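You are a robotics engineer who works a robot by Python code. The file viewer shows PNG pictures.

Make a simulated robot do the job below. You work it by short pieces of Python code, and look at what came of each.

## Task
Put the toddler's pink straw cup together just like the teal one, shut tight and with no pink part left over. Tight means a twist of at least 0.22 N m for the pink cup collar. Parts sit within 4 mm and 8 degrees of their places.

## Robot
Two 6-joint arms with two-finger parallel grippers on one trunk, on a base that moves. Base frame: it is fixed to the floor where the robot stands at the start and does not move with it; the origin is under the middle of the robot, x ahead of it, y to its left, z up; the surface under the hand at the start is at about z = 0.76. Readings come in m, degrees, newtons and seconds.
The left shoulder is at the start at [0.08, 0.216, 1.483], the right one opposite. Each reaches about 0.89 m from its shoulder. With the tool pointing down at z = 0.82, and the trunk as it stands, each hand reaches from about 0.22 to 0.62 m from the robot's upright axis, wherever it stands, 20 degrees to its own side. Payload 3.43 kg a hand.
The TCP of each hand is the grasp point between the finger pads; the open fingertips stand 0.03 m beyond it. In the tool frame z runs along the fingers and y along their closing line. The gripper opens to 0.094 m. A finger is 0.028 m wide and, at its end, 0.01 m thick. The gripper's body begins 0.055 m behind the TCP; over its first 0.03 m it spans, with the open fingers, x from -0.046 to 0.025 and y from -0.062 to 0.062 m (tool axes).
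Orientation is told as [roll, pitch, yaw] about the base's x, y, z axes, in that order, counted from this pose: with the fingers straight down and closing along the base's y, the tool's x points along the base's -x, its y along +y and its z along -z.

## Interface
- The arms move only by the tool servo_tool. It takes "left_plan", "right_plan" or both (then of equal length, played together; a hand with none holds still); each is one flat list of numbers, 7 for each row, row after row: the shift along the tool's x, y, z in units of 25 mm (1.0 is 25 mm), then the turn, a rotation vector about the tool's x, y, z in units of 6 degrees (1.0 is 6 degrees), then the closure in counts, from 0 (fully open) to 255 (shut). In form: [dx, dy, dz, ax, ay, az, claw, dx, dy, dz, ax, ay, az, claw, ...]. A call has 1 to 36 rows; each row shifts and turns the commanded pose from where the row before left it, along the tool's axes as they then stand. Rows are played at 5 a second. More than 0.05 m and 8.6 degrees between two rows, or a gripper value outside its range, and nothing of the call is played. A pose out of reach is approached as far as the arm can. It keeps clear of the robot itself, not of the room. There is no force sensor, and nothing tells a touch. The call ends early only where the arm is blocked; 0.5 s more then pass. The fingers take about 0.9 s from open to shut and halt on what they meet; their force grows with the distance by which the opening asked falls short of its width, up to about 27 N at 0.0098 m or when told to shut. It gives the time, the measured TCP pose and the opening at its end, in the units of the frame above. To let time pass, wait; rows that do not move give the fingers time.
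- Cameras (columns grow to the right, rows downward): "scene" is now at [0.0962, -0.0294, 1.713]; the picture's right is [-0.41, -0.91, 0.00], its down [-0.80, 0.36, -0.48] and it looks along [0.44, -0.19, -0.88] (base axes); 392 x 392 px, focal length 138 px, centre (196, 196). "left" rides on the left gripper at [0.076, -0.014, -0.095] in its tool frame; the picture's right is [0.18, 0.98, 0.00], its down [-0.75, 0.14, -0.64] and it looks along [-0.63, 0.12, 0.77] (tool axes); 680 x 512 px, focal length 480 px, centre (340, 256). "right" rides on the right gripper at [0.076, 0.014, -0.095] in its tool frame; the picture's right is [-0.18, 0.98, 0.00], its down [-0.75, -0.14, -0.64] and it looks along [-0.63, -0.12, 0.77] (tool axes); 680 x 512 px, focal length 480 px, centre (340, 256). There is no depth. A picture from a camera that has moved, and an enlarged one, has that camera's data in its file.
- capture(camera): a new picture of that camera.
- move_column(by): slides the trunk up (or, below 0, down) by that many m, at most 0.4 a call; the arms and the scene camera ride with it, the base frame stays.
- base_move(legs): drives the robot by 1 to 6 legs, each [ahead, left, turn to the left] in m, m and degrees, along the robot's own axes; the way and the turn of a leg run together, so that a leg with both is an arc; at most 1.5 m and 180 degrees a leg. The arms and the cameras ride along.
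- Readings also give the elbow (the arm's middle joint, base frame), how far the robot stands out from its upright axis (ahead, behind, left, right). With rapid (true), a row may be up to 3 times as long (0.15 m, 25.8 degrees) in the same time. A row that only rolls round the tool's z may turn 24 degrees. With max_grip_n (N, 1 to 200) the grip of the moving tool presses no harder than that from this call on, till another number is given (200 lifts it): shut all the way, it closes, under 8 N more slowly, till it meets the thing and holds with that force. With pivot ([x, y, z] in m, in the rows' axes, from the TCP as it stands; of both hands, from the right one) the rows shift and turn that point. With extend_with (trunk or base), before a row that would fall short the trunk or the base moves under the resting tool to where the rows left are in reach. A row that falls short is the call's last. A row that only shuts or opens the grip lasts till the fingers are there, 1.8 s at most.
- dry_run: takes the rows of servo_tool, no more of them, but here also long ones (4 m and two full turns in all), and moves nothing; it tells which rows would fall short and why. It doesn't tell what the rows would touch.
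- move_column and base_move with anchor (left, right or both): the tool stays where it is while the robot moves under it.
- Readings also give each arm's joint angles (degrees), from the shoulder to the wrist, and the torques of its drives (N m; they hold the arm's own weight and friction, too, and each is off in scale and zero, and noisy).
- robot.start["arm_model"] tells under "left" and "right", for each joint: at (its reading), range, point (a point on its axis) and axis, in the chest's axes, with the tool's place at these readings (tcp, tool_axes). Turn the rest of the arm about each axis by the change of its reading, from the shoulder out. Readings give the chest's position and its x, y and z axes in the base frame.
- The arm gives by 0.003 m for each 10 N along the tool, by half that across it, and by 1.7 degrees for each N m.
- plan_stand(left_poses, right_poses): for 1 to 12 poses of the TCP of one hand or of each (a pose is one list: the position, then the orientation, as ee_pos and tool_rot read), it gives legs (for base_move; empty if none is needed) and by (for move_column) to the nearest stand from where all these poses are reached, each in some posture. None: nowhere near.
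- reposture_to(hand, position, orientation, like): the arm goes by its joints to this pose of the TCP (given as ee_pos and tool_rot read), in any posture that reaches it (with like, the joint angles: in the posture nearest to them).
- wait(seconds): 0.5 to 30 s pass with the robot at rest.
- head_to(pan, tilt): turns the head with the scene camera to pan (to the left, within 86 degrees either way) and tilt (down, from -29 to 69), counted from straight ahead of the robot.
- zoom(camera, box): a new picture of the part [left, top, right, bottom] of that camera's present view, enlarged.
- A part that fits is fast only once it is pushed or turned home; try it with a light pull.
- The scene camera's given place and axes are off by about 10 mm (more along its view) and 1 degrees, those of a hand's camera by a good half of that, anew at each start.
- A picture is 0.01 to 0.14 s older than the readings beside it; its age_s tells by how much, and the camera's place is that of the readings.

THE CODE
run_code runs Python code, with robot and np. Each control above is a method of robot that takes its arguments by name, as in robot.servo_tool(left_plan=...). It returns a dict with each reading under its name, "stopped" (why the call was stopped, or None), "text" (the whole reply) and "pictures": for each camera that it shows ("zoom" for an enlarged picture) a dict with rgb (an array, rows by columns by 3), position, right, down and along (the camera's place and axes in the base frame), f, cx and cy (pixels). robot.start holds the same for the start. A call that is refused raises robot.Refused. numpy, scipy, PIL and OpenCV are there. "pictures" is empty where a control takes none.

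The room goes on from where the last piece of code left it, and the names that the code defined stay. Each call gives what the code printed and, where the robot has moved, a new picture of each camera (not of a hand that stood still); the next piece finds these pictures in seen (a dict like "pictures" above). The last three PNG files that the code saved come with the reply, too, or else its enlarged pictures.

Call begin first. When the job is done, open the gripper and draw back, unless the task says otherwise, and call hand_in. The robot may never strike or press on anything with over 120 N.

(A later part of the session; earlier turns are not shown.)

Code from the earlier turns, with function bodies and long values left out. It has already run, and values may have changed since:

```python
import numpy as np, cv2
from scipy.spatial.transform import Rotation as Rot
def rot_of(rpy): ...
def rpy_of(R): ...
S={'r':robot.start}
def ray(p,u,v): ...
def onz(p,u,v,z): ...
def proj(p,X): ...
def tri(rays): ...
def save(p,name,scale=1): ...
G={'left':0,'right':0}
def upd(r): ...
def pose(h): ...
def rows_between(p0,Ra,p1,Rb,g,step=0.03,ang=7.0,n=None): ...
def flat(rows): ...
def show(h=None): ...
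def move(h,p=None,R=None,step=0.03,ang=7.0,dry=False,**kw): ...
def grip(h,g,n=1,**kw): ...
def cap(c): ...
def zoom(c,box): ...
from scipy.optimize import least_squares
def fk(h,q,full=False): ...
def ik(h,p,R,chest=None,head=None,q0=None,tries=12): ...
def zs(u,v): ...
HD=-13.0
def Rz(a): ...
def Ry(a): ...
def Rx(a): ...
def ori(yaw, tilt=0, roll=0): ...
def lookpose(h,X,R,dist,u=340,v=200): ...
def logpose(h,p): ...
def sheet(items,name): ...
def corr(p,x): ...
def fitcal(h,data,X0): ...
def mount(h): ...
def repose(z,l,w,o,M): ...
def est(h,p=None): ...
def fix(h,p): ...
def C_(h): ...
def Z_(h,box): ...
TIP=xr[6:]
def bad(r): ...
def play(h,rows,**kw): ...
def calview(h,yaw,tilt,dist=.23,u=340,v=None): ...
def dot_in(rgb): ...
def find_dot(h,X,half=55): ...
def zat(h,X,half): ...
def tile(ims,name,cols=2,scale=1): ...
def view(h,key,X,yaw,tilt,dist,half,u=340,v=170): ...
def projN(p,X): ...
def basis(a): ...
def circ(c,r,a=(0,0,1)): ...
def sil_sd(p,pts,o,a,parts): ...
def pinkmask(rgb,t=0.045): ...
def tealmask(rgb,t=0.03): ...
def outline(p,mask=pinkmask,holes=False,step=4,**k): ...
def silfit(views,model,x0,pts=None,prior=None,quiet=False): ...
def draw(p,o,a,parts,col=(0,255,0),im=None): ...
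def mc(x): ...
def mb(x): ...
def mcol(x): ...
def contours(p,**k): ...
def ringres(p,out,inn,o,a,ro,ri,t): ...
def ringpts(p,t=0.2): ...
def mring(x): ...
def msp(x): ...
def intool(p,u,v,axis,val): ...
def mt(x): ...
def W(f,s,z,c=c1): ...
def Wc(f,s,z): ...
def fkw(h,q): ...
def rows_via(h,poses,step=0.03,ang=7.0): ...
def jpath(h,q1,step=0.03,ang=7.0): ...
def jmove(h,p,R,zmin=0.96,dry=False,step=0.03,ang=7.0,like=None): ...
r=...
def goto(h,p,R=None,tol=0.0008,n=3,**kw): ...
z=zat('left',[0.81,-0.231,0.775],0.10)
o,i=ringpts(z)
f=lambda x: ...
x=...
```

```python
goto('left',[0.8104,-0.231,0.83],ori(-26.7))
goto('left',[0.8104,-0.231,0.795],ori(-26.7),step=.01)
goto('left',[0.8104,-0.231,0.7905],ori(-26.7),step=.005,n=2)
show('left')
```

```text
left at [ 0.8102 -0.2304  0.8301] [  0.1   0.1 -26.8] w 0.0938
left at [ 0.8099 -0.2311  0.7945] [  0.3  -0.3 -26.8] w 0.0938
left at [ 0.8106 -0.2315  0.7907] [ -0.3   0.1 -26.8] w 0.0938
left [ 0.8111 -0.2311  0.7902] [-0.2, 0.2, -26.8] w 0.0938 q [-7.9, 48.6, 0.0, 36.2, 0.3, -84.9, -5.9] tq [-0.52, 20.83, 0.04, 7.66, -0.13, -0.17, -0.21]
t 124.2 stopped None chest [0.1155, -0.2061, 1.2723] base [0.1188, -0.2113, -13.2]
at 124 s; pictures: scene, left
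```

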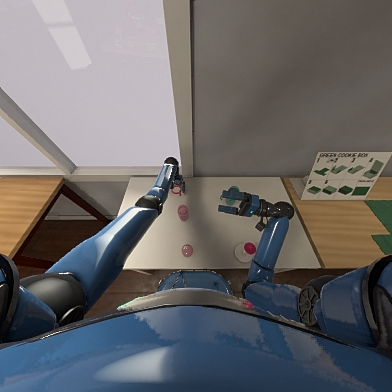

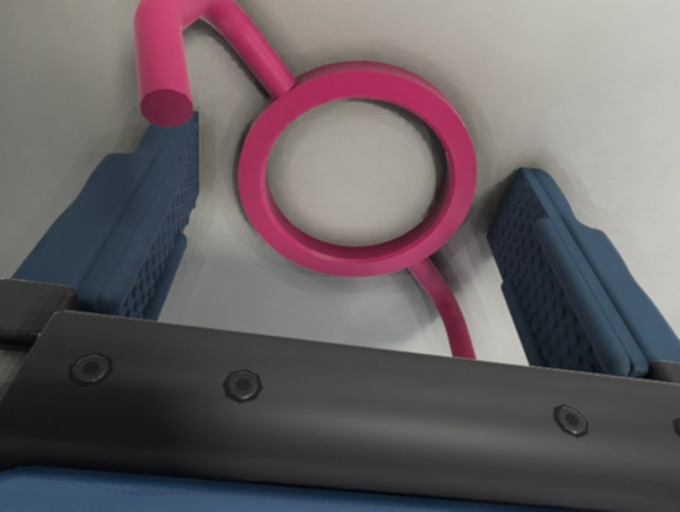

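```python
def fitring(views,o0,a0,ro=.0353,ri=.0277,t=.0075,tt=0.2):
    RP=[ringpts(p,tt) for p in views];e,f_,a0=basis(a0)
    f=lambda x:np.concatenate([ringres(p,o,i,x[:3],a0+e*x[3]*30+f_*x[4]*30,ro,ri,t) for p,(o,i) in zip(views,RP)])
    x=np.r_[o0,0,0]
    for fs in (2,.7,.25): s=least_squares(f,x,loss='cauchy',f_scale=fs,x_scale=1e-3);x=s.x
    a=a0+e*x[3]*30+f_*x[4]*30;a/=np.linalg.norm(a)
    print('ring',x[:3].round(4),a.round(3),'inl',(abs(s.fun)<.5).mean().round(2))
    return x[:3],a
RINGP=[[(-.00375,.0353),(.00375,.0353),(.00375,.0277),(-.00375,.0277)]]
grip('left',255,max_grip_n=20);show('left')
T,R=est('left');move('left',T+[0,0,.03],R,step=.01)
z=C_('left');o,a=fitring([z],z['T']+z['R']@[0,0,.027],[0,0,1])
print('in tool',(z['R'].T@(o-z['T'])).round(4),(z['R'].T@a).round(3));save(draw(z,o,a,RINGP),'z1.png');show('left')
```

```text
left [ 0.8112 -0.2311  0.7899] [0.1, 0.1, -26.8] w 0.069 q [-8.0, 48.6, 0.0, 36.2, 0.0, -84.9, -5.7] tq [-0.32, 20.46, -0.37, 8.1, -0.1, -0.04, -0.25]
t 126.0 stopped None chest [0.1156, -0.2061, 1.2723] base [0.1188, -0.2113, -13.2]
ring [ 0.8107 -0.2316  0.7927] [-0.002 -0.005  1.   ] inl 0.53
in tool [0.0001 0.0006 0.0274] [ 0.    -0.006 -1.   ]
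left [ 0.8115 -0.2313  0.8196] [0.1, 0.1, -26.8] w 0.069 q [-8.1, 47.1, 0.0, 44.6, 0.0, -91.7, -5.6] tq [-0.28, 21.26, -0.28, 8.23, -0.17, -0.22, -0.17]
t 127.2 stopped None chest [0.1157, -0.2061, 1.2723] base [0.1188, -0.2113, -13.2]
at 127 s; pictures: scene, left, z1.png
```

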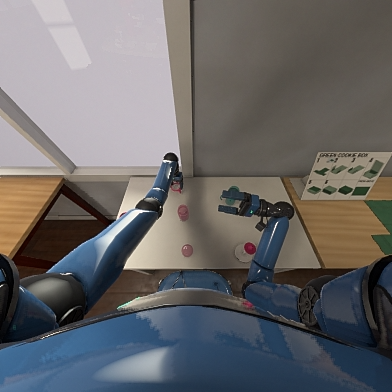

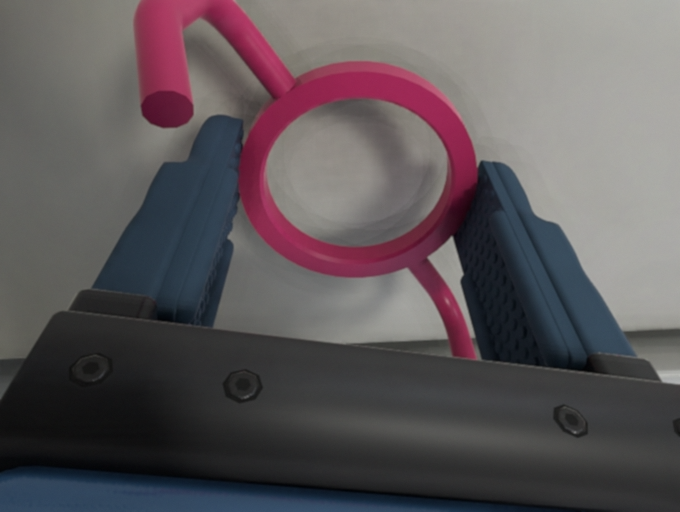

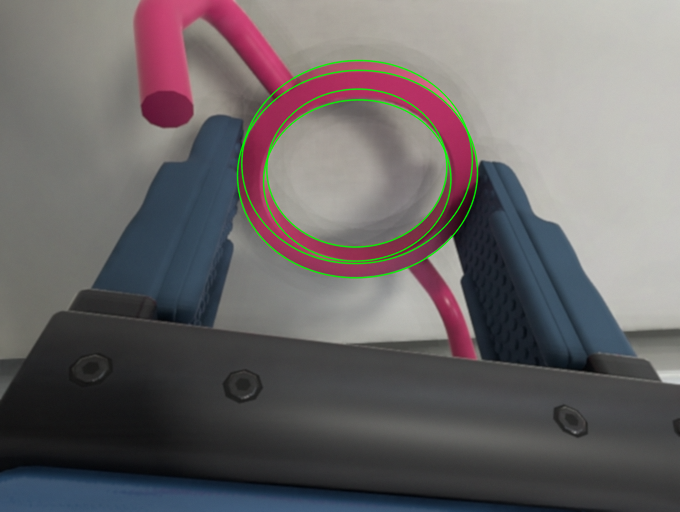

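```python
HD=-13.2
n=Rz(HD)[:,0];l=Rz(HD)[:,1]
def Wc(f,s,z): q=np.array(S['r']['chest position'])+n*f+l*s; return np.array([q[0],q[1],z])
r=move('left',[0.81,-0.225,0.91],ori(-26.7),step=.02)
r=upd(robot.move_column(by=0.19));print(r['stopped'])
r=jmove('left',Wc(.44,.09,1.2),ori(HD-90,90,-90),step=.025,ang=6)
if not bad(r): r=move('right',Wc(.44,-.08,1.2),ori(HD+90,90,0))
z=C_('left');o,a=fitring([z],z['T']+z['R']@[0,0,.027],z['R'][:,2])
print('in tool',(z['R'].T@(o-z['T'])).round(4),(z['R'].T@a).round(3));show()
```

```text
None
left to [12.2, 4.4, 0.0, 109.7, 95.1, -101.3, 24.6] n 18 box [ 0.566 -0.25   1.074] [ 0.799 -0.218  1.2  ]
ring [ 0.5616 -0.2448  1.1999] [-0.21  -0.978  0.011] inl 0.55
in tool [0.0002 0.0007 0.0273] [-0.009 -0.003  1.   ]
left [ 0.5676 -0.218   1.2003] [-90.5, 0.0, -12.6] w 0.069 q [12.2, 4.3, 0.0, 109.7, 95.3, -100.6, 24.5] tq [-0.66, 8.63, -0.28, 7.63, 1.14, 0.18, -0.12]
right [ 0.5253 -0.3843  1.2007] [-148.3, -89.8, -134.9] w 0.094 q [11.1, 3.8, 0.0, 110.7, 94.7, -99.8, -65.2] tq [0.29, 8.05, -0.46, 4.93, 0.95, 0.7, 0.01]
t 138.4 stopped None chest [0.1169, -0.2057, 1.4612] base [0.1188, -0.2113, -13.2]
at 138 s; pictures: scene, right, left
```

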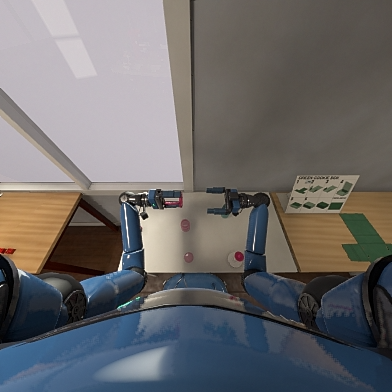

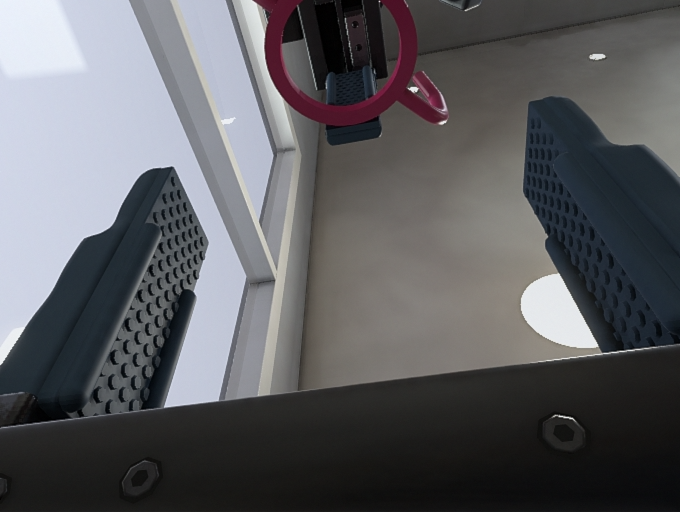

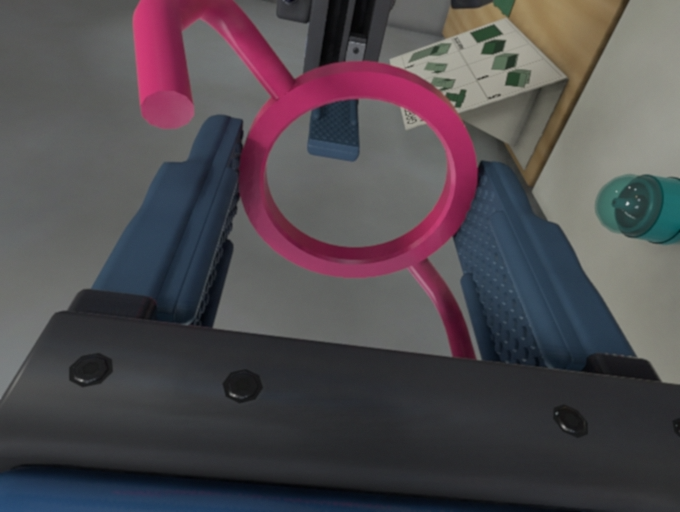

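```python
def align(R,zdir):
    z=R[:,2];zdir=zdir/np.linalg.norm(zdir);v=np.cross(z,zdir);s=np.linalg.norm(v)
    return R if s<1e-9 else Rot.from_rotvec(v/s*np.arctan2(s,z@zdir)).as_matrix()@R
Rr=align(ori(HD+90,90,0),-a)
goto('right',o-Rr[:,2]*0.062,Rr)
zr=C_('right');zl=C_('left')
o1,a1=fitring([zr],o,a);o2,a2=fitring([zl],o,a)
print('in right tool',(zr['R'].T@(o1-zr['T'])).round(4),(zr['R'].T@a1).round(3),(zr['R'].T@(o2-zr['T'])).round(4),(zr['R'].T@a2).round(3))
tile([draw(zr,o1,a1,RINGP),zoom('scene',[150,165,250,240])],'z1.png')
```

```text
right at [ 0.5481 -0.3055  1.2006] [  5.7 -89.1  72. ] w 0.094
ring [ 0.5603 -0.2418  1.2016] [-0.226 -0.974  0.008] inl 0.48
ring [ 0.5614 -0.2444  1.2   ] [-0.218 -0.976  0.013] inl 0.5
in right tool [-0.002   0.0016  0.0648] [ 0.007  0.014 -1.   ] [-0.0003  0.      0.0625] [ 0.003  0.006 -1.   ]
at 141 s; pictures: scene, right, z1.png
```

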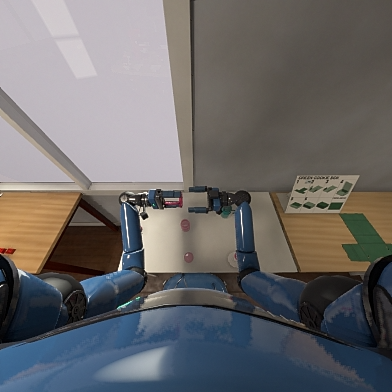

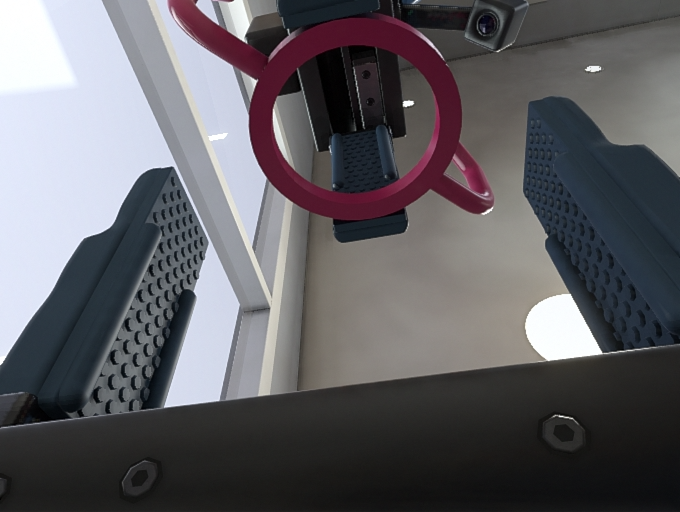

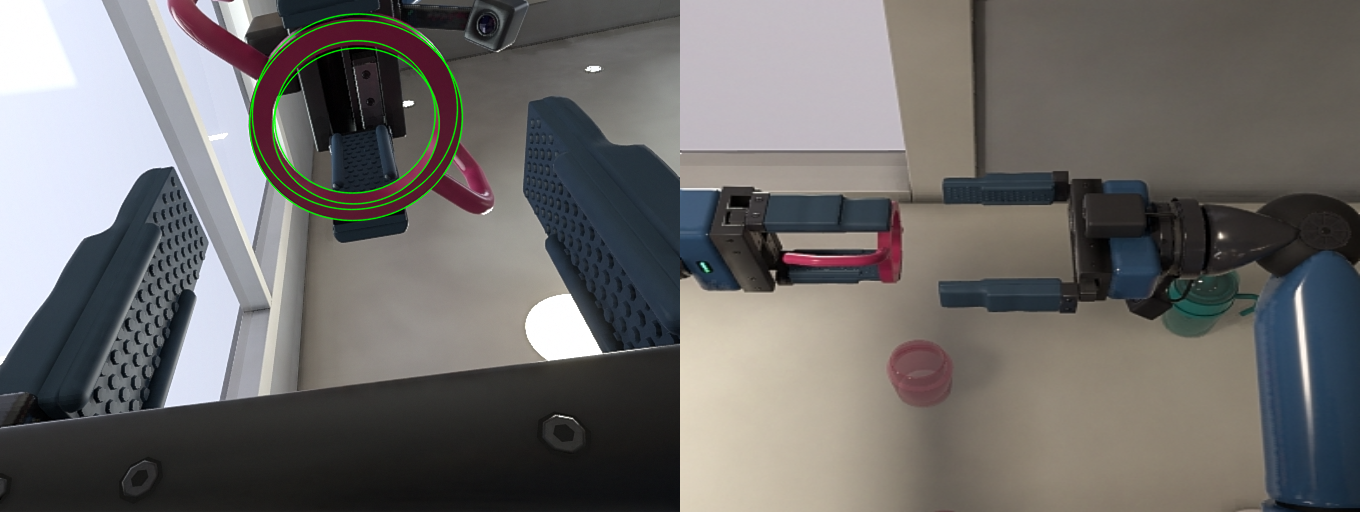

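```python
o,a=fitring([zr,zl],o,a)
goto('right',o-Rr[:,2]*0.018,Rr,step=.01)
zr=C_('right');zl=C_('left')
o1,a1=fitring([zr],o,a);o2,a2=fitring([zl],o,a)
print('in right tool',(zr['R'].T@(o1-zr['T'])).round(4),(zr['R'].T@a1).round(3),(zr['R'].T@(o2-zr['T'])).round(4),(zr['R'].T@a2).round(3))
tile([draw(zr,o1,a1,RINGP),draw(zl,o2,a2,RINGP)],'z1.png')
```

```text
ring [ 0.5603 -0.2418  1.2012] [-0.236 -0.972 -0.014] inl 0.38
right at [ 0.5565 -0.2589  1.201 ] [  7.1 -89.5  70.6] w 0.094
ring [ 0.5605 -0.2426  1.2016] [-0.206 -0.978 -0.009] inl 0.38
ring [ 0.5613 -0.2442  1.2   ] [-0.225 -0.974  0.012] inl 0.47
in right tool [-0.0008 -0.0005  0.0168] [ 0.017 -0.006 -1.   ] [ 0.0008 -0.0016  0.0155] [-0.004  0.013 -1.   ]
at 143 s; pictures: scene, right, z1.png
```

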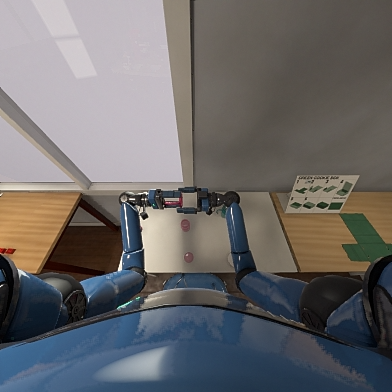

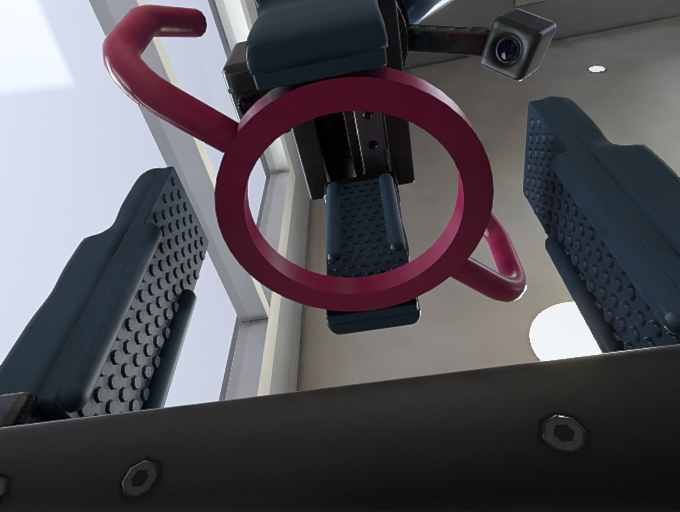

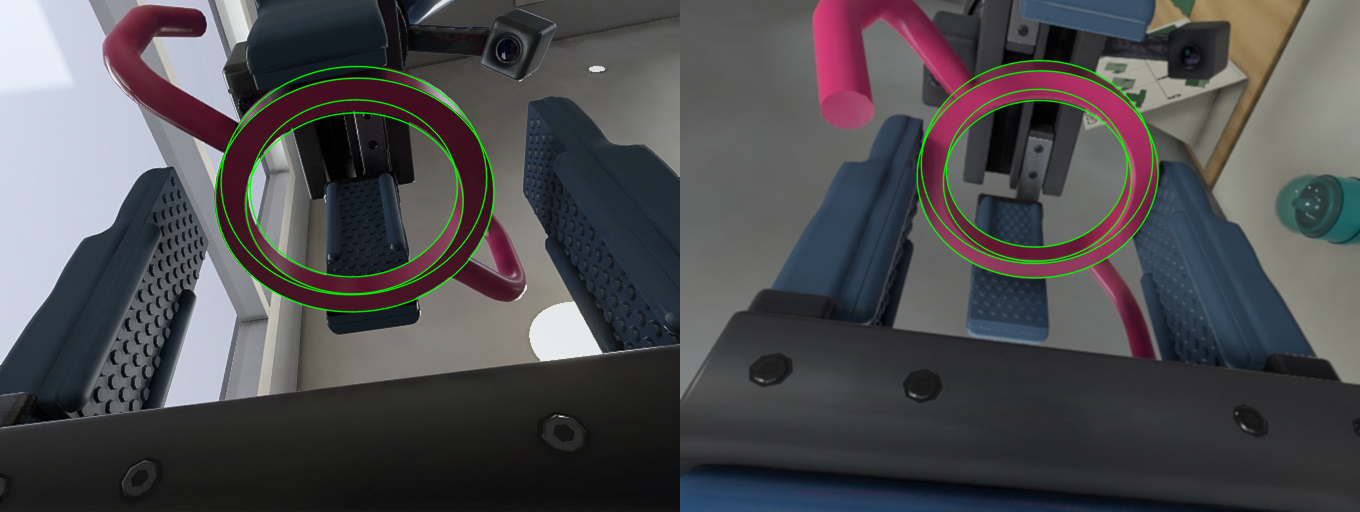

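```python
grip('right',255,max_grip_n=20);show('right')
if 0.066<S['r']['right_width']<0.072:
    grip('left',0)
    T,R=est('left');move('left',T-R[:,2]*0.045,R,step=.015)
    T,R=est('right');move('right',T-R[:,2]*0.06,R,step=.015)
zr=C_('right');o1,a1=fitring([zr],zr['T']+zr['R']@[0,0,.017],zr['R'][:,2])
print('in right tool',(zr['R'].T@(o1-zr['T'])).round(4),(zr['R'].T@a1).round(3));show()
```

```text
right [ 0.5565 -0.2589  1.2012] [10.2, -89.4, 67.5] w 0.0689 q [-8.9, 4.4, 0.0, 110.3, 86.0, -82.8, -64.9] tq [-0.24, 8.77, -0.45, 5.26, 1.19, 0.67, -0.08]
t 145.4 stopped None chest [0.1164, -0.2057, 1.4612] base [0.1188, -0.2113, -13.2]
ring [ 0.5478 -0.3032  1.2001] [ 0.211  0.977 -0.01 ] inl 0.45
in right tool [ 0.0002 -0.0003  0.0155] [-0.001  0.002  1.   ]
left [ 0.5769 -0.1741  1.2016] [-90.5, -0.1, -12.6] w 0.0942 q [18.8, 6.2, 0.0, 107.6, 98.1, -106.7, 24.9] tq [-0.2, 9.44, 0.15, 7.83, 1.03, 0.28, -0.07]
right [ 0.5444 -0.3186  1.2007] [-1.9, -89.3, 79.7] w 0.0689 q [0.5, 3.8, 0.0, 111.1, 90.0, -91.3, -65.1] tq [-0.72, 8.51, -0.45, 4.94, 1.08, 0.73, 0.0]
t 149.1 stopped None chest [0.1166, -0.2057, 1.4612] base [0.1188, -0.2114, -13.2]
at 149 s; pictures: scene, right, left
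```

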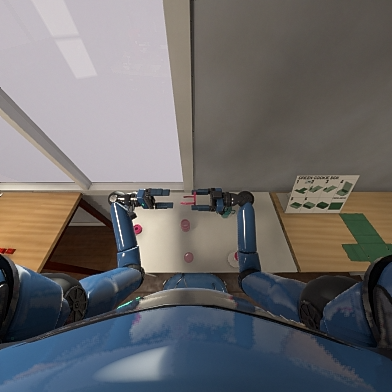

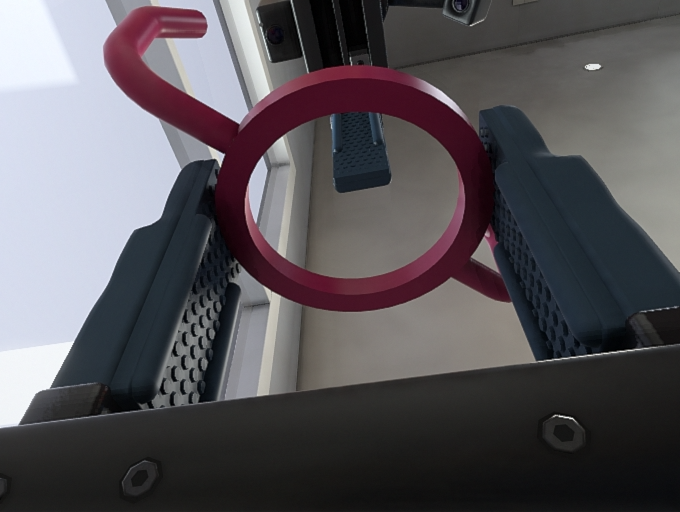

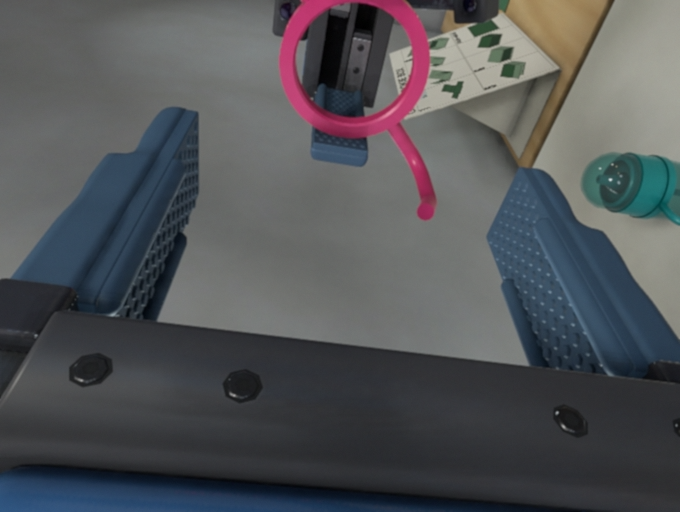

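```python
B=np.array([0.5966,-0.2471,0.76])
Rv=ori(-95,35);pv=lookpose('left',B+[0,0,.10],Rv,.31,340,190);print(pv)
r=jmove('left',pv+[0,0.03,0.1],Rv,zmin=.95)
if not bad(r): r=move('left',pv,Rv)
if not bad(r): r=jmove('right',B+[0,0,.245],ori(90),zmin=.99,step=.025,ang=6)
show()
```

```text
[ 0.59309362 -0.0802418   0.94753069]
no ik
left [ 0.5769 -0.1741  1.2016] [-90.5, -0.1, -12.6] w 0.0942 q [18.8, 6.2, 0.0, 107.6, 98.1, -106.7, 24.9] tq [-0.2, 9.44, 0.15, 7.83, 1.03, 0.28, -0.07]
right [ 0.5444 -0.3186  1.2007] [-1.9, -89.3, 79.7] w 0.0689 q [0.5, 3.8, 0.0, 111.1, 90.0, -91.3, -65.1] tq [-0.72, 8.51, -0.45, 4.94, 1.08, 0.73, 0.0]
t 149.1 stopped None chest [0.1166, -0.2057, 1.4612] base [0.1188, -0.2114, -13.2]
at 149 s; pictures: none, as the robot has not moved
```

```python
for yaw in (-60,-80,-100,-130):
  for t in (25,40,55):
    Rv=ori(yaw,t);pv=lookpose('left',B+[0,0,.10],Rv,.30,340,150);print(yaw,t,pv.round(3),ik('left',pv,Rv,tries=2))
print(ik('right',B+[0,0,.245],ori(90),tries=2),ik('right',B+[0,0,.09],ori(90),tries=2))
```

```text
-60 25 [ 0.522 -0.144  0.989] [[-0.3, -16.8, 0.0, 126.3, 17.9, -91.7, -43.3]]
-60 40 [ 0.507 -0.119  0.952] [[15.5, -25.2, 0.0, 120.3, 35.8, -76.8, -65.1]]
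-60 55 [ 0.498 -0.103  0.909] [[31.1, -26.0, 0.0, 105.7, 56.3, -74.4, -91.8]]
-80 25 [ 0.562 -0.125  0.989] [[8.1, -6.6, 0.0, 117.4, 24.7, -102.7, -67.8]]
-80 40 [ 0.557 -0.096  0.952] [[22.2, -9.7, 0.0, 108.4, 40.3, -96.1, -83.8]]
-80 55 [ 0.553 -0.078  0.909] [[32.7, -7.9, 0.0, 91.7, 54.1, -94.3, -100.7]]
-100 25 [ 0.606 -0.12   0.989] [[9.7, 4.7, 0.0, 104.9, 26.6, -110.5, -87.4]]
-100 40 [ 0.611 -0.092  0.952] [[20.5, 5.9, 0.0, 91.5, 39.8, -106.9, -98.7]]
-100 55 [ 0.614 -0.074  0.909] [[27.8, 11.1, 0.0, 69.9, 50.2, -104.4, -112.2]]
-130 25 [ 0.668 -0.142  0.989] []
-130 40 [ 0.686 -0.12   0.952] [[12.5, 30.1, 0.0, 56.3, 32.1, -111.0, -124.3]]
-130 55 [ 0.698 -0.105  0.909] []
[[-35.5, 23.0, 0.0, 85.9, 0.0, -108.9, -67.5]] [[-35.5, 24.0, 0.0, 56.2, 0.0, -80.2, -67.5]]
at 149 s; pictures: none, as the robot has not moved
```

```python
Rv=ori(-80,40);pv=lookpose('left',B+[0,0,.10],Rv,.32,340,150);print(pv)
r=move('left',pose('left')[0]+l*0.03)
r=jmove('left',pv,Rv,zmin=.95)
if not bad(r): r=jmove('right',B+[0,0,.235],ori(90),zmin=.99,step=.025,ang=6)
show()
```

```text
[ 0.55177145 -0.07856436  0.9598488 ]
left to [25.7, -9.9, 0.0, 110.0, 40.6, -99.4, -85.6] n 16 box [ 0.552 -0.148  0.96 ] [ 0.59  -0.079  1.184]
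right to [-35.4, 22.6, 0.0, 84.5, 0.0, -107.1, -67.6] n 18 box [ 0.552 -0.307  0.995] [ 0.597 -0.247  1.182]
left [ 0.5507 -0.0779  0.9618] [-0.3, -39.9, -80.2] w 0.0942 q [25.6, -10.0, 0.0, 110.2, 40.5, -99.7, -85.6] tq [-0.35, 4.14, 0.27, 8.09, 0.67, -0.16, -0.13]
right [ 0.5961 -0.2457  0.9952] [0.1, 0.0, 90.0] w 0.0689 q [-35.4, 22.7, 0.0, 84.6, 0.0, -107.4, -67.6] tq [-0.18, 12.51, -0.37, 5.29, 0.03, 0.07, 0.01]
t 157.4 stopped None chest [0.1169, -0.2052, 1.4619] base [0.1188, -0.2113, -13.2]
at 157 s; pictures: scene, right, left
```

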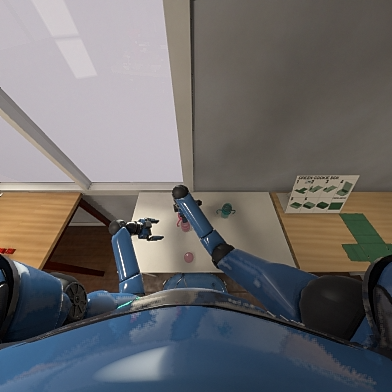

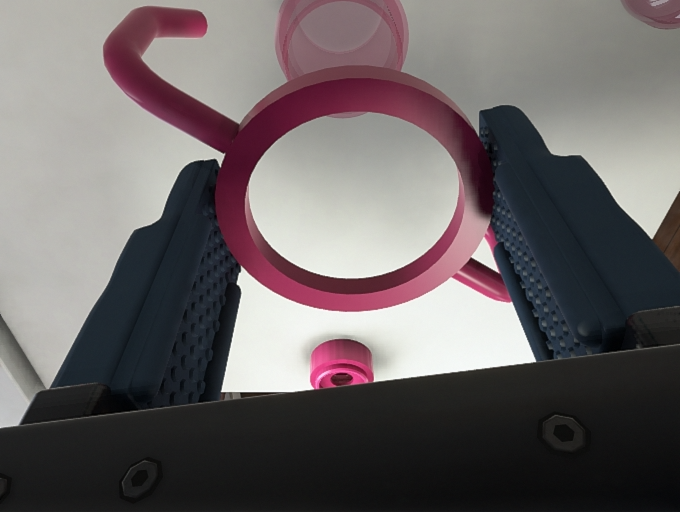

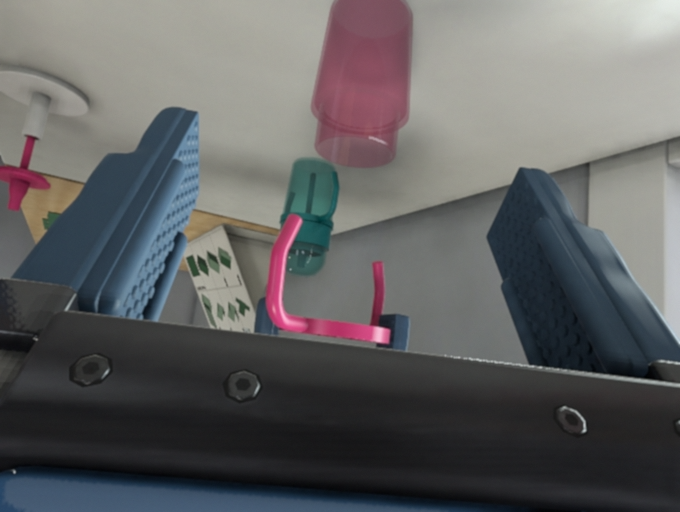

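```python
RT=np.array([0.0002,-0.0003,0.0155])
Rr=ori(90)
goto('right',B+[0,0,.1135]-Rr@RT,Rr,step=.015)
def bottleparts(): return [[(.004,.0289),(.076,.033)],[(.076,.0268),(.1036,.0268)]]
zr=Z_('right',[170,20,540,298]);zl=zat('left',B+[0,0,.095],.075)
o=zr['T']+zr['R']@RT
ims=[]
for z in (zr,zl):
    im=draw(z,B,[0,0,1],[[(.076,.033),(.1036,.0268)]]);ims.append(draw(z,o,zr['R'][:,2],RINGP,(0,255,255),im))
tile(ims+[zr,zl],'z1.png')
```

```text
right at [ 0.5966 -0.2469  0.8894] [-0.2  0.1 90. ] w 0.0689
at 160 s; pictures: scene, right, z1.png
```

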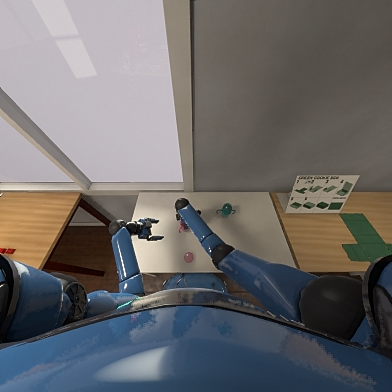

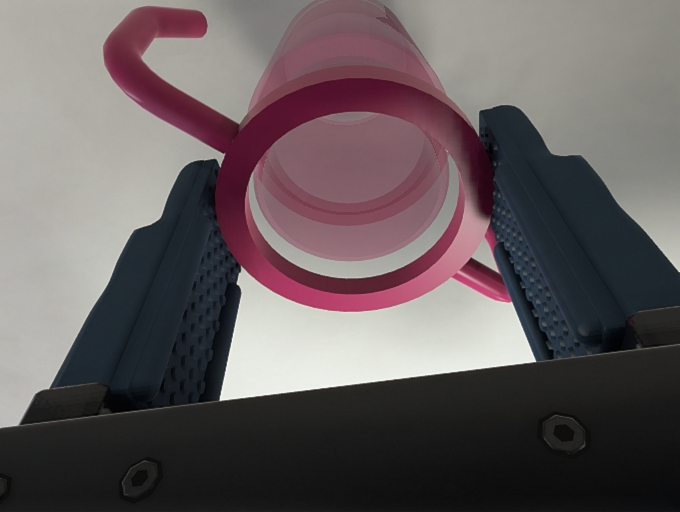

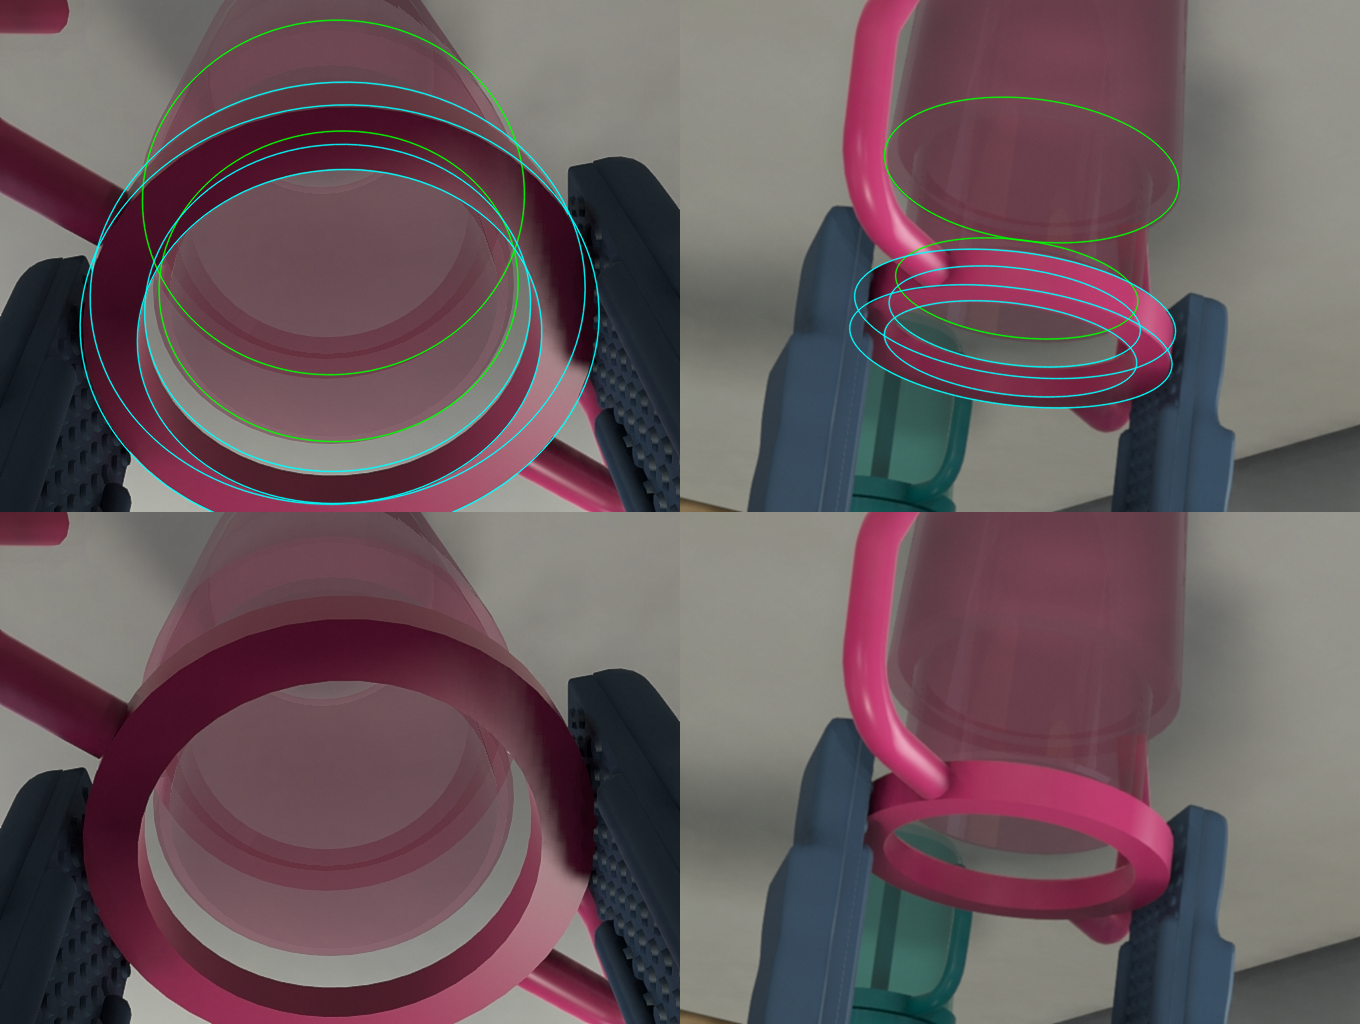

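```python
def nudge(h,d,rot=None,n=1,**kw):
    R=est(h)[1];dd=R.T@np.array(d,float)/n/0.025
    rv=np.zeros(3) if rot is None else R.T@np.array(rot,float)/6/n
    return play(h,[list(dd)+list(rv)+[G[h]]]*n,**kw)
nudge('right',[0.0006,0,-0.005],n=2)
zr0=Z_('right',[170,20,540,298]);print(zr0['T'])
nudge('right',[0,0,-0.005],n=3)
zr=Z_('right',[170,20,540,298]);zl=zat('left',B+[0,0,.095],.075);print(zr['T'])
tile([zr0,zr,zl],'z1.png');show('right')
```

```text
[ 0.59681929 -0.24754282  0.88406683]
[ 0.59689883 -0.2472334   0.87937264]
right [ 0.5964 -0.2481  0.8793] [-0.2, 0.1, 90.0] w 0.0689 q [-35.5, 22.6, 0.0, 63.8, -0.2, -86.2, -67.5] tq [-0.04, 13.01, -0.47, 4.98, -0.07, 0.2, -0.01]
t 161.4 stopped None chest [0.1168, -0.2051, 1.4619] base [0.1188, -0.2113, -13.2]
at 161 s; pictures: scene, right, z1.png
```

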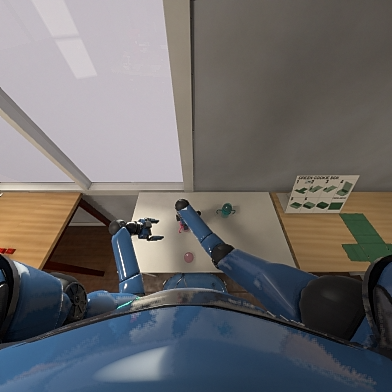

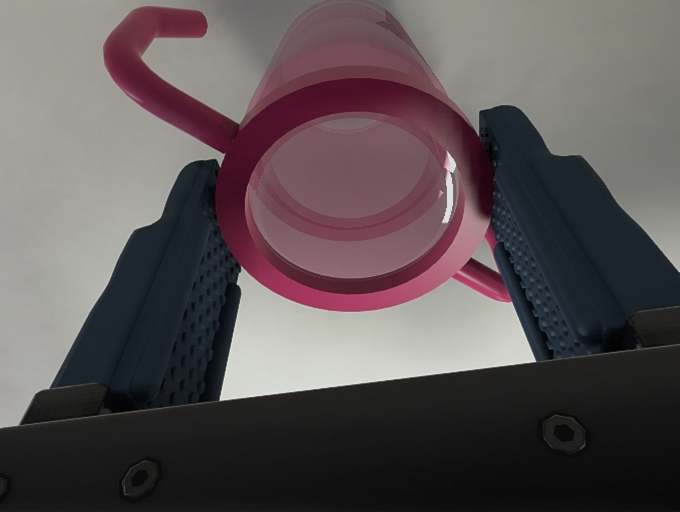

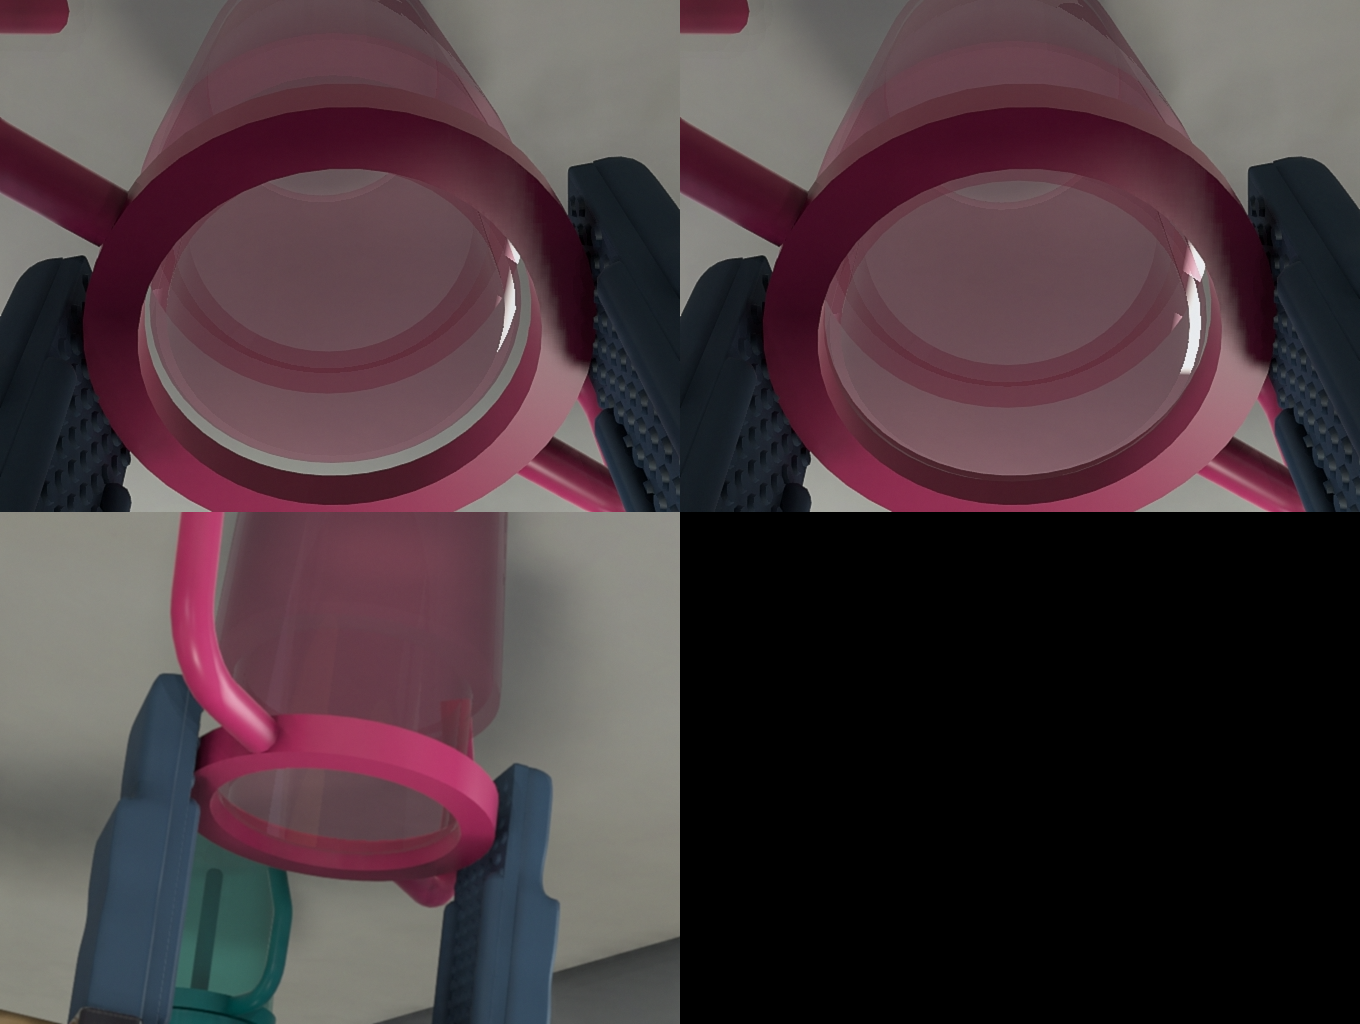

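```python
nudge('right',[0.0002,0,-0.0235],n=8)
zr=Z_('right',[170,20,540,298]);zl=zat('left',B+[0,0,.085],.075);print(zr['T'])
tile([zr,zl],'z1.png');show('right')
```

```text
[ 0.59791029 -0.246916    0.8562843 ]
right [ 0.5984 -0.2472  0.8563] [-0.1, 0.1, 90.0] w 0.0689 q [-35.5, 23.8, 0.0, 57.6, -0.2, -81.3, -67.5] tq [-0.16, 12.29, -0.48, 4.82, -0.09, 0.2, 0.01]
t 163.3 stopped None chest [0.1166, -0.2051, 1.4619] base [0.1188, -0.2113, -13.2]
at 163 s; pictures: scene, right, z1.png
```

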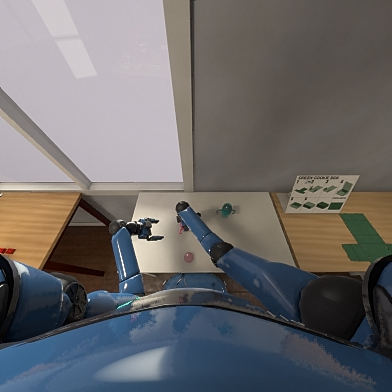

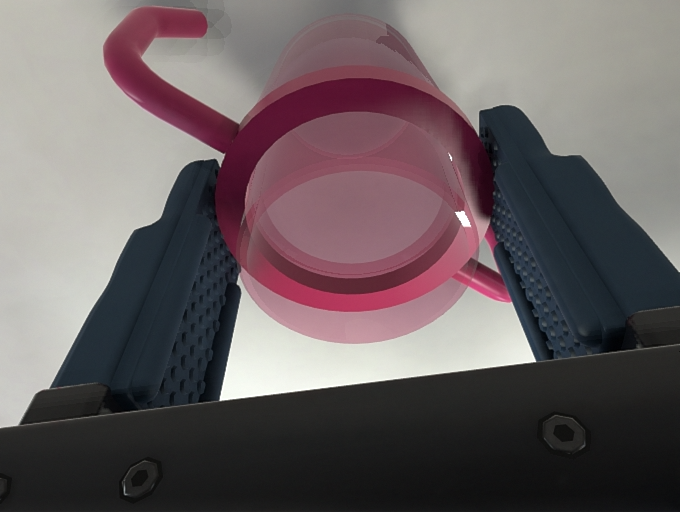

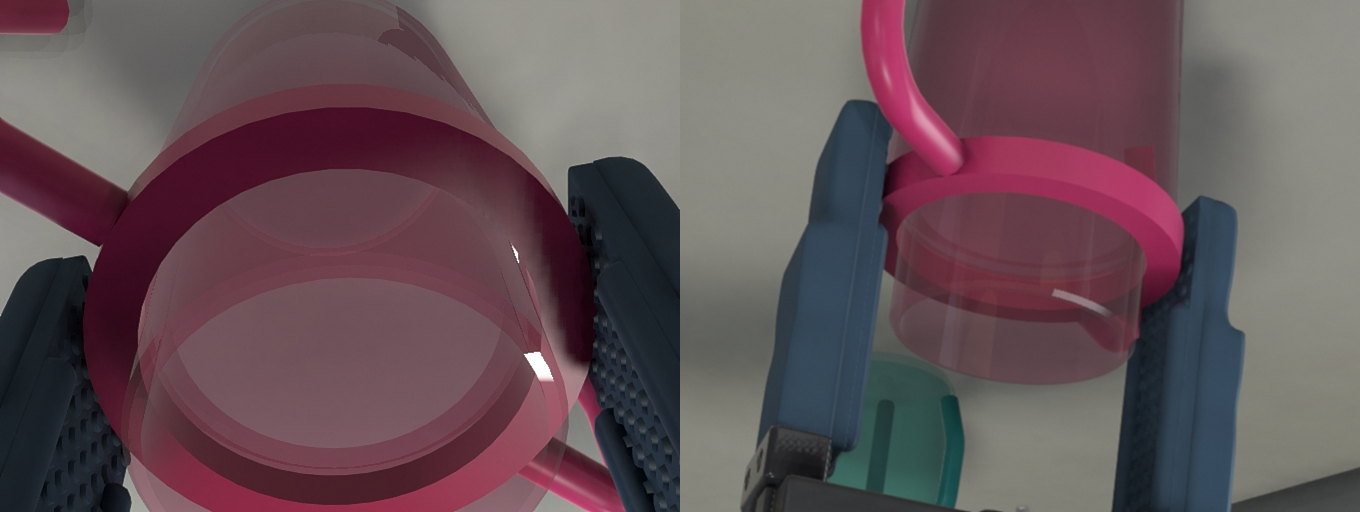

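```python
nudge('right',[0,0,-0.001],n=1)
grip('right',0)
nudge('right',[0,0,0.10],n=6)
zl=zat('left',B+[0,0,.065],.11);zr=zat('right',B+[0,0,.09],.09)
ims=[]
for z in (zr,zl):
    im=draw(z,B,[0,0,1],[[(.1036,.0268)]]);ims.append(draw(z,B+[0,0,.0798],[0,0,1],RINGP,(0,255,255),im))
tile(ims,'z1.png');show('right')
```

```text
right [ 0.5963 -0.2487  0.9549] [-0.2, 0.1, 90.0] w 0.0938 q [-35.5, 21.6, 0.0, 79.0, -0.2, -100.4, -67.6] tq [0.05, 13.01, -0.37, 4.85, -0.06, 0.13, -0.01]
t 166.2 stopped None chest [0.1166, -0.2051, 1.4619] base [0.1188, -0.2113, -13.2]
at 166 s; pictures: scene, right, z1.png
```

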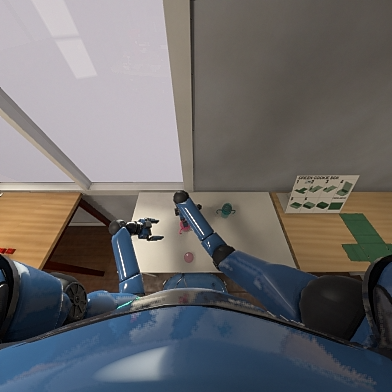

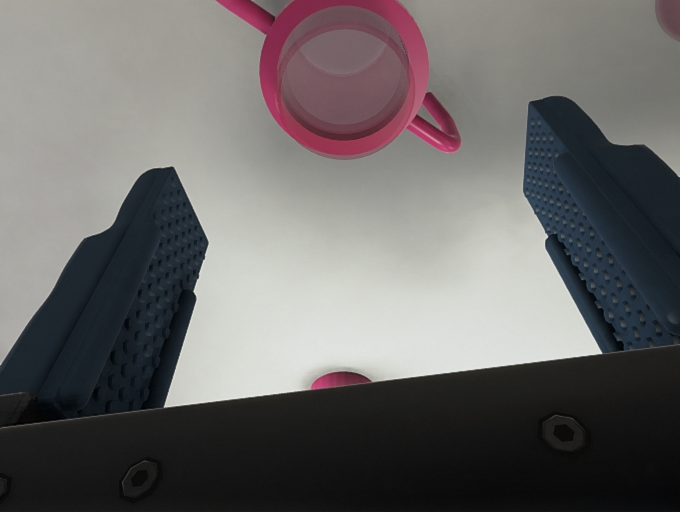

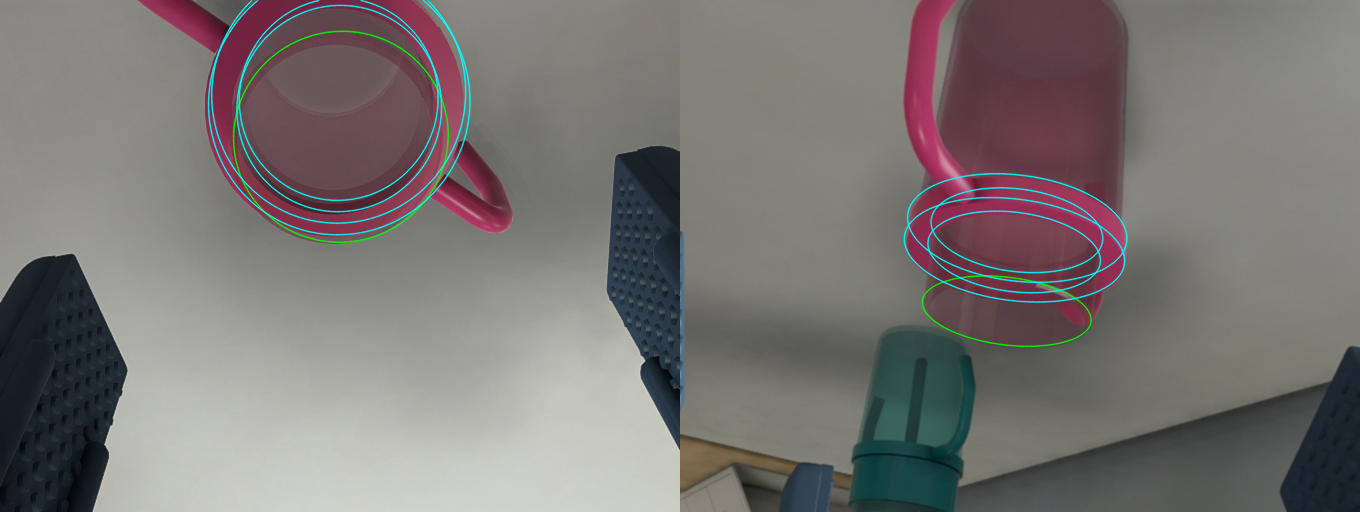

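```python
for yaw in (-30,0,30): print(yaw,[ik('right',[TIP[0],TIP[1],z],ori(yaw),tries=1) for z in (0.896,0.97,1.01)])
def dry(h,poses):
    p0,Ra=pose(h);rows=[]
    for p,R in poses:
        rows+=rows_between(p0,Ra,np.array(p),R,G[h],0.08,20);p0,Ra=np.array(p),R
    print(len(rows),robot.dry_run(**{h+'_plan':flat(rows)})['text'])
dry('right',[([TIP[0],TIP[1],.96],ori(-13)),([TIP[0],TIP[1],.896],ori(-13)),([TIP[0],TIP[1],.975],ori(-13)),([B[0],B[1],1.015],ori(-13))])
```

```text
-30 [[[11.3, -25.2, 0.0, 118.7, 0.0, -93.5, 5.6]], [[11.3, -24.4, 0.0, 131.5, 0.0, -107.1, 5.6]], [[11.4, -22.7, 0.0, 137.7, 0.0, -115.0, 5.6]]]
0 [[[11.3, -25.2, 0.0, 118.7, 0.0, -93.5, -24.4]], [[11.3, -24.4, 0.0, 131.5, 0.0, -107.1, -24.4]], [[11.3, -22.7, 0.0, 137.7, 0.0, -115.0, -24.4]]]
30 [[[11.3, -25.2, 0.0, 118.7, 0.0, -93.5, -54.3]], [[11.3, -24.4, 0.0, 131.5, 0.0, -107.1, -54.4]], [[11.3, -22.7, 0.0, 137.7, 0.0, -115.0, -54.4]]]
13 every row is in reach
at 166 s; pictures: scene
```

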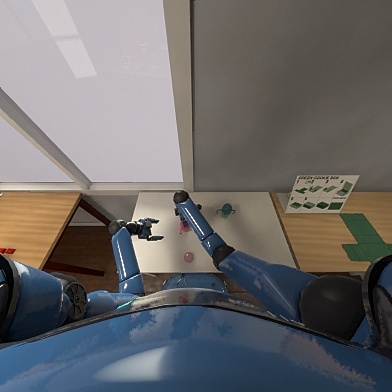

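```python
move('right',[0.52,-0.33,0.97],ori(40))
goto('right',[TIP[0],TIP[1],.955],ori(-13),step=.03)
z,c=find_dot('right',TIP);z=fix('right',z);print(onz(z,*c,TIP[2]),TIP)
```

```text
right at [ 0.3267 -0.5154  0.9542] [ -0.    0.1 -12.8] w 0.0938
[ 0.32605534 -0.51486356  0.89537888] [ 0.32639441 -0.51485564  0.89537888]
at 172 s; pictures: scene, right, 296_zoom.png
```

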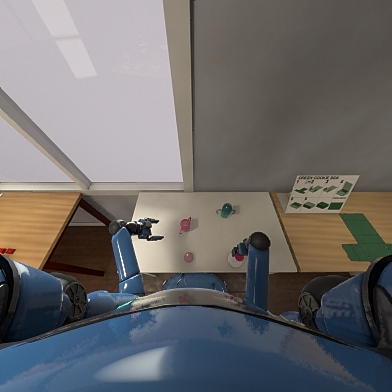

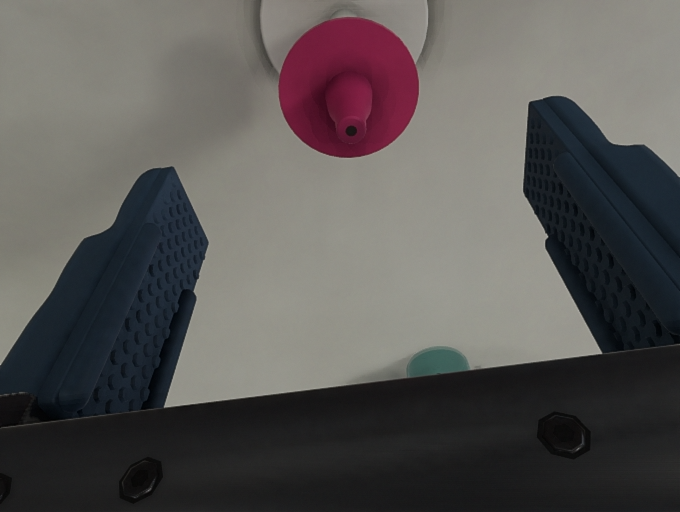

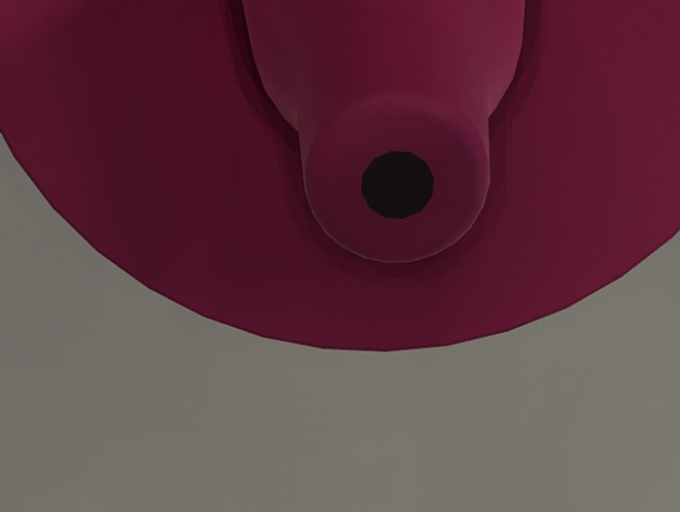

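```python
grip('right',150)
goto('right',[0.3262,-0.5149,.897],ori(-13),step=.012)
za=C_('right')
grip('right',255,max_grip_n=12);show('right')
zb=Z_('right',[220,90,500,300])
tile([za,zb],'z1.png')
```

```text
right at [ 0.3264 -0.5142  0.8977] [  0.1   0.  -12.8] w 0.039
right [ 0.3274 -0.5144  0.8968] [0.1, 0.1, -12.8] w 0.0161 q [11.1, -25.2, 0.0, 118.9, 0.0, -93.8, -11.3] tq [0.33, 1.26, -0.53, 4.73, 0.04, 0.08, -0.04]
t 180.3 stopped None chest [0.1165, -0.2051, 1.4619] base [0.1188, -0.2113, -13.2]
at 180 s; pictures: scene, right, z1.png
```

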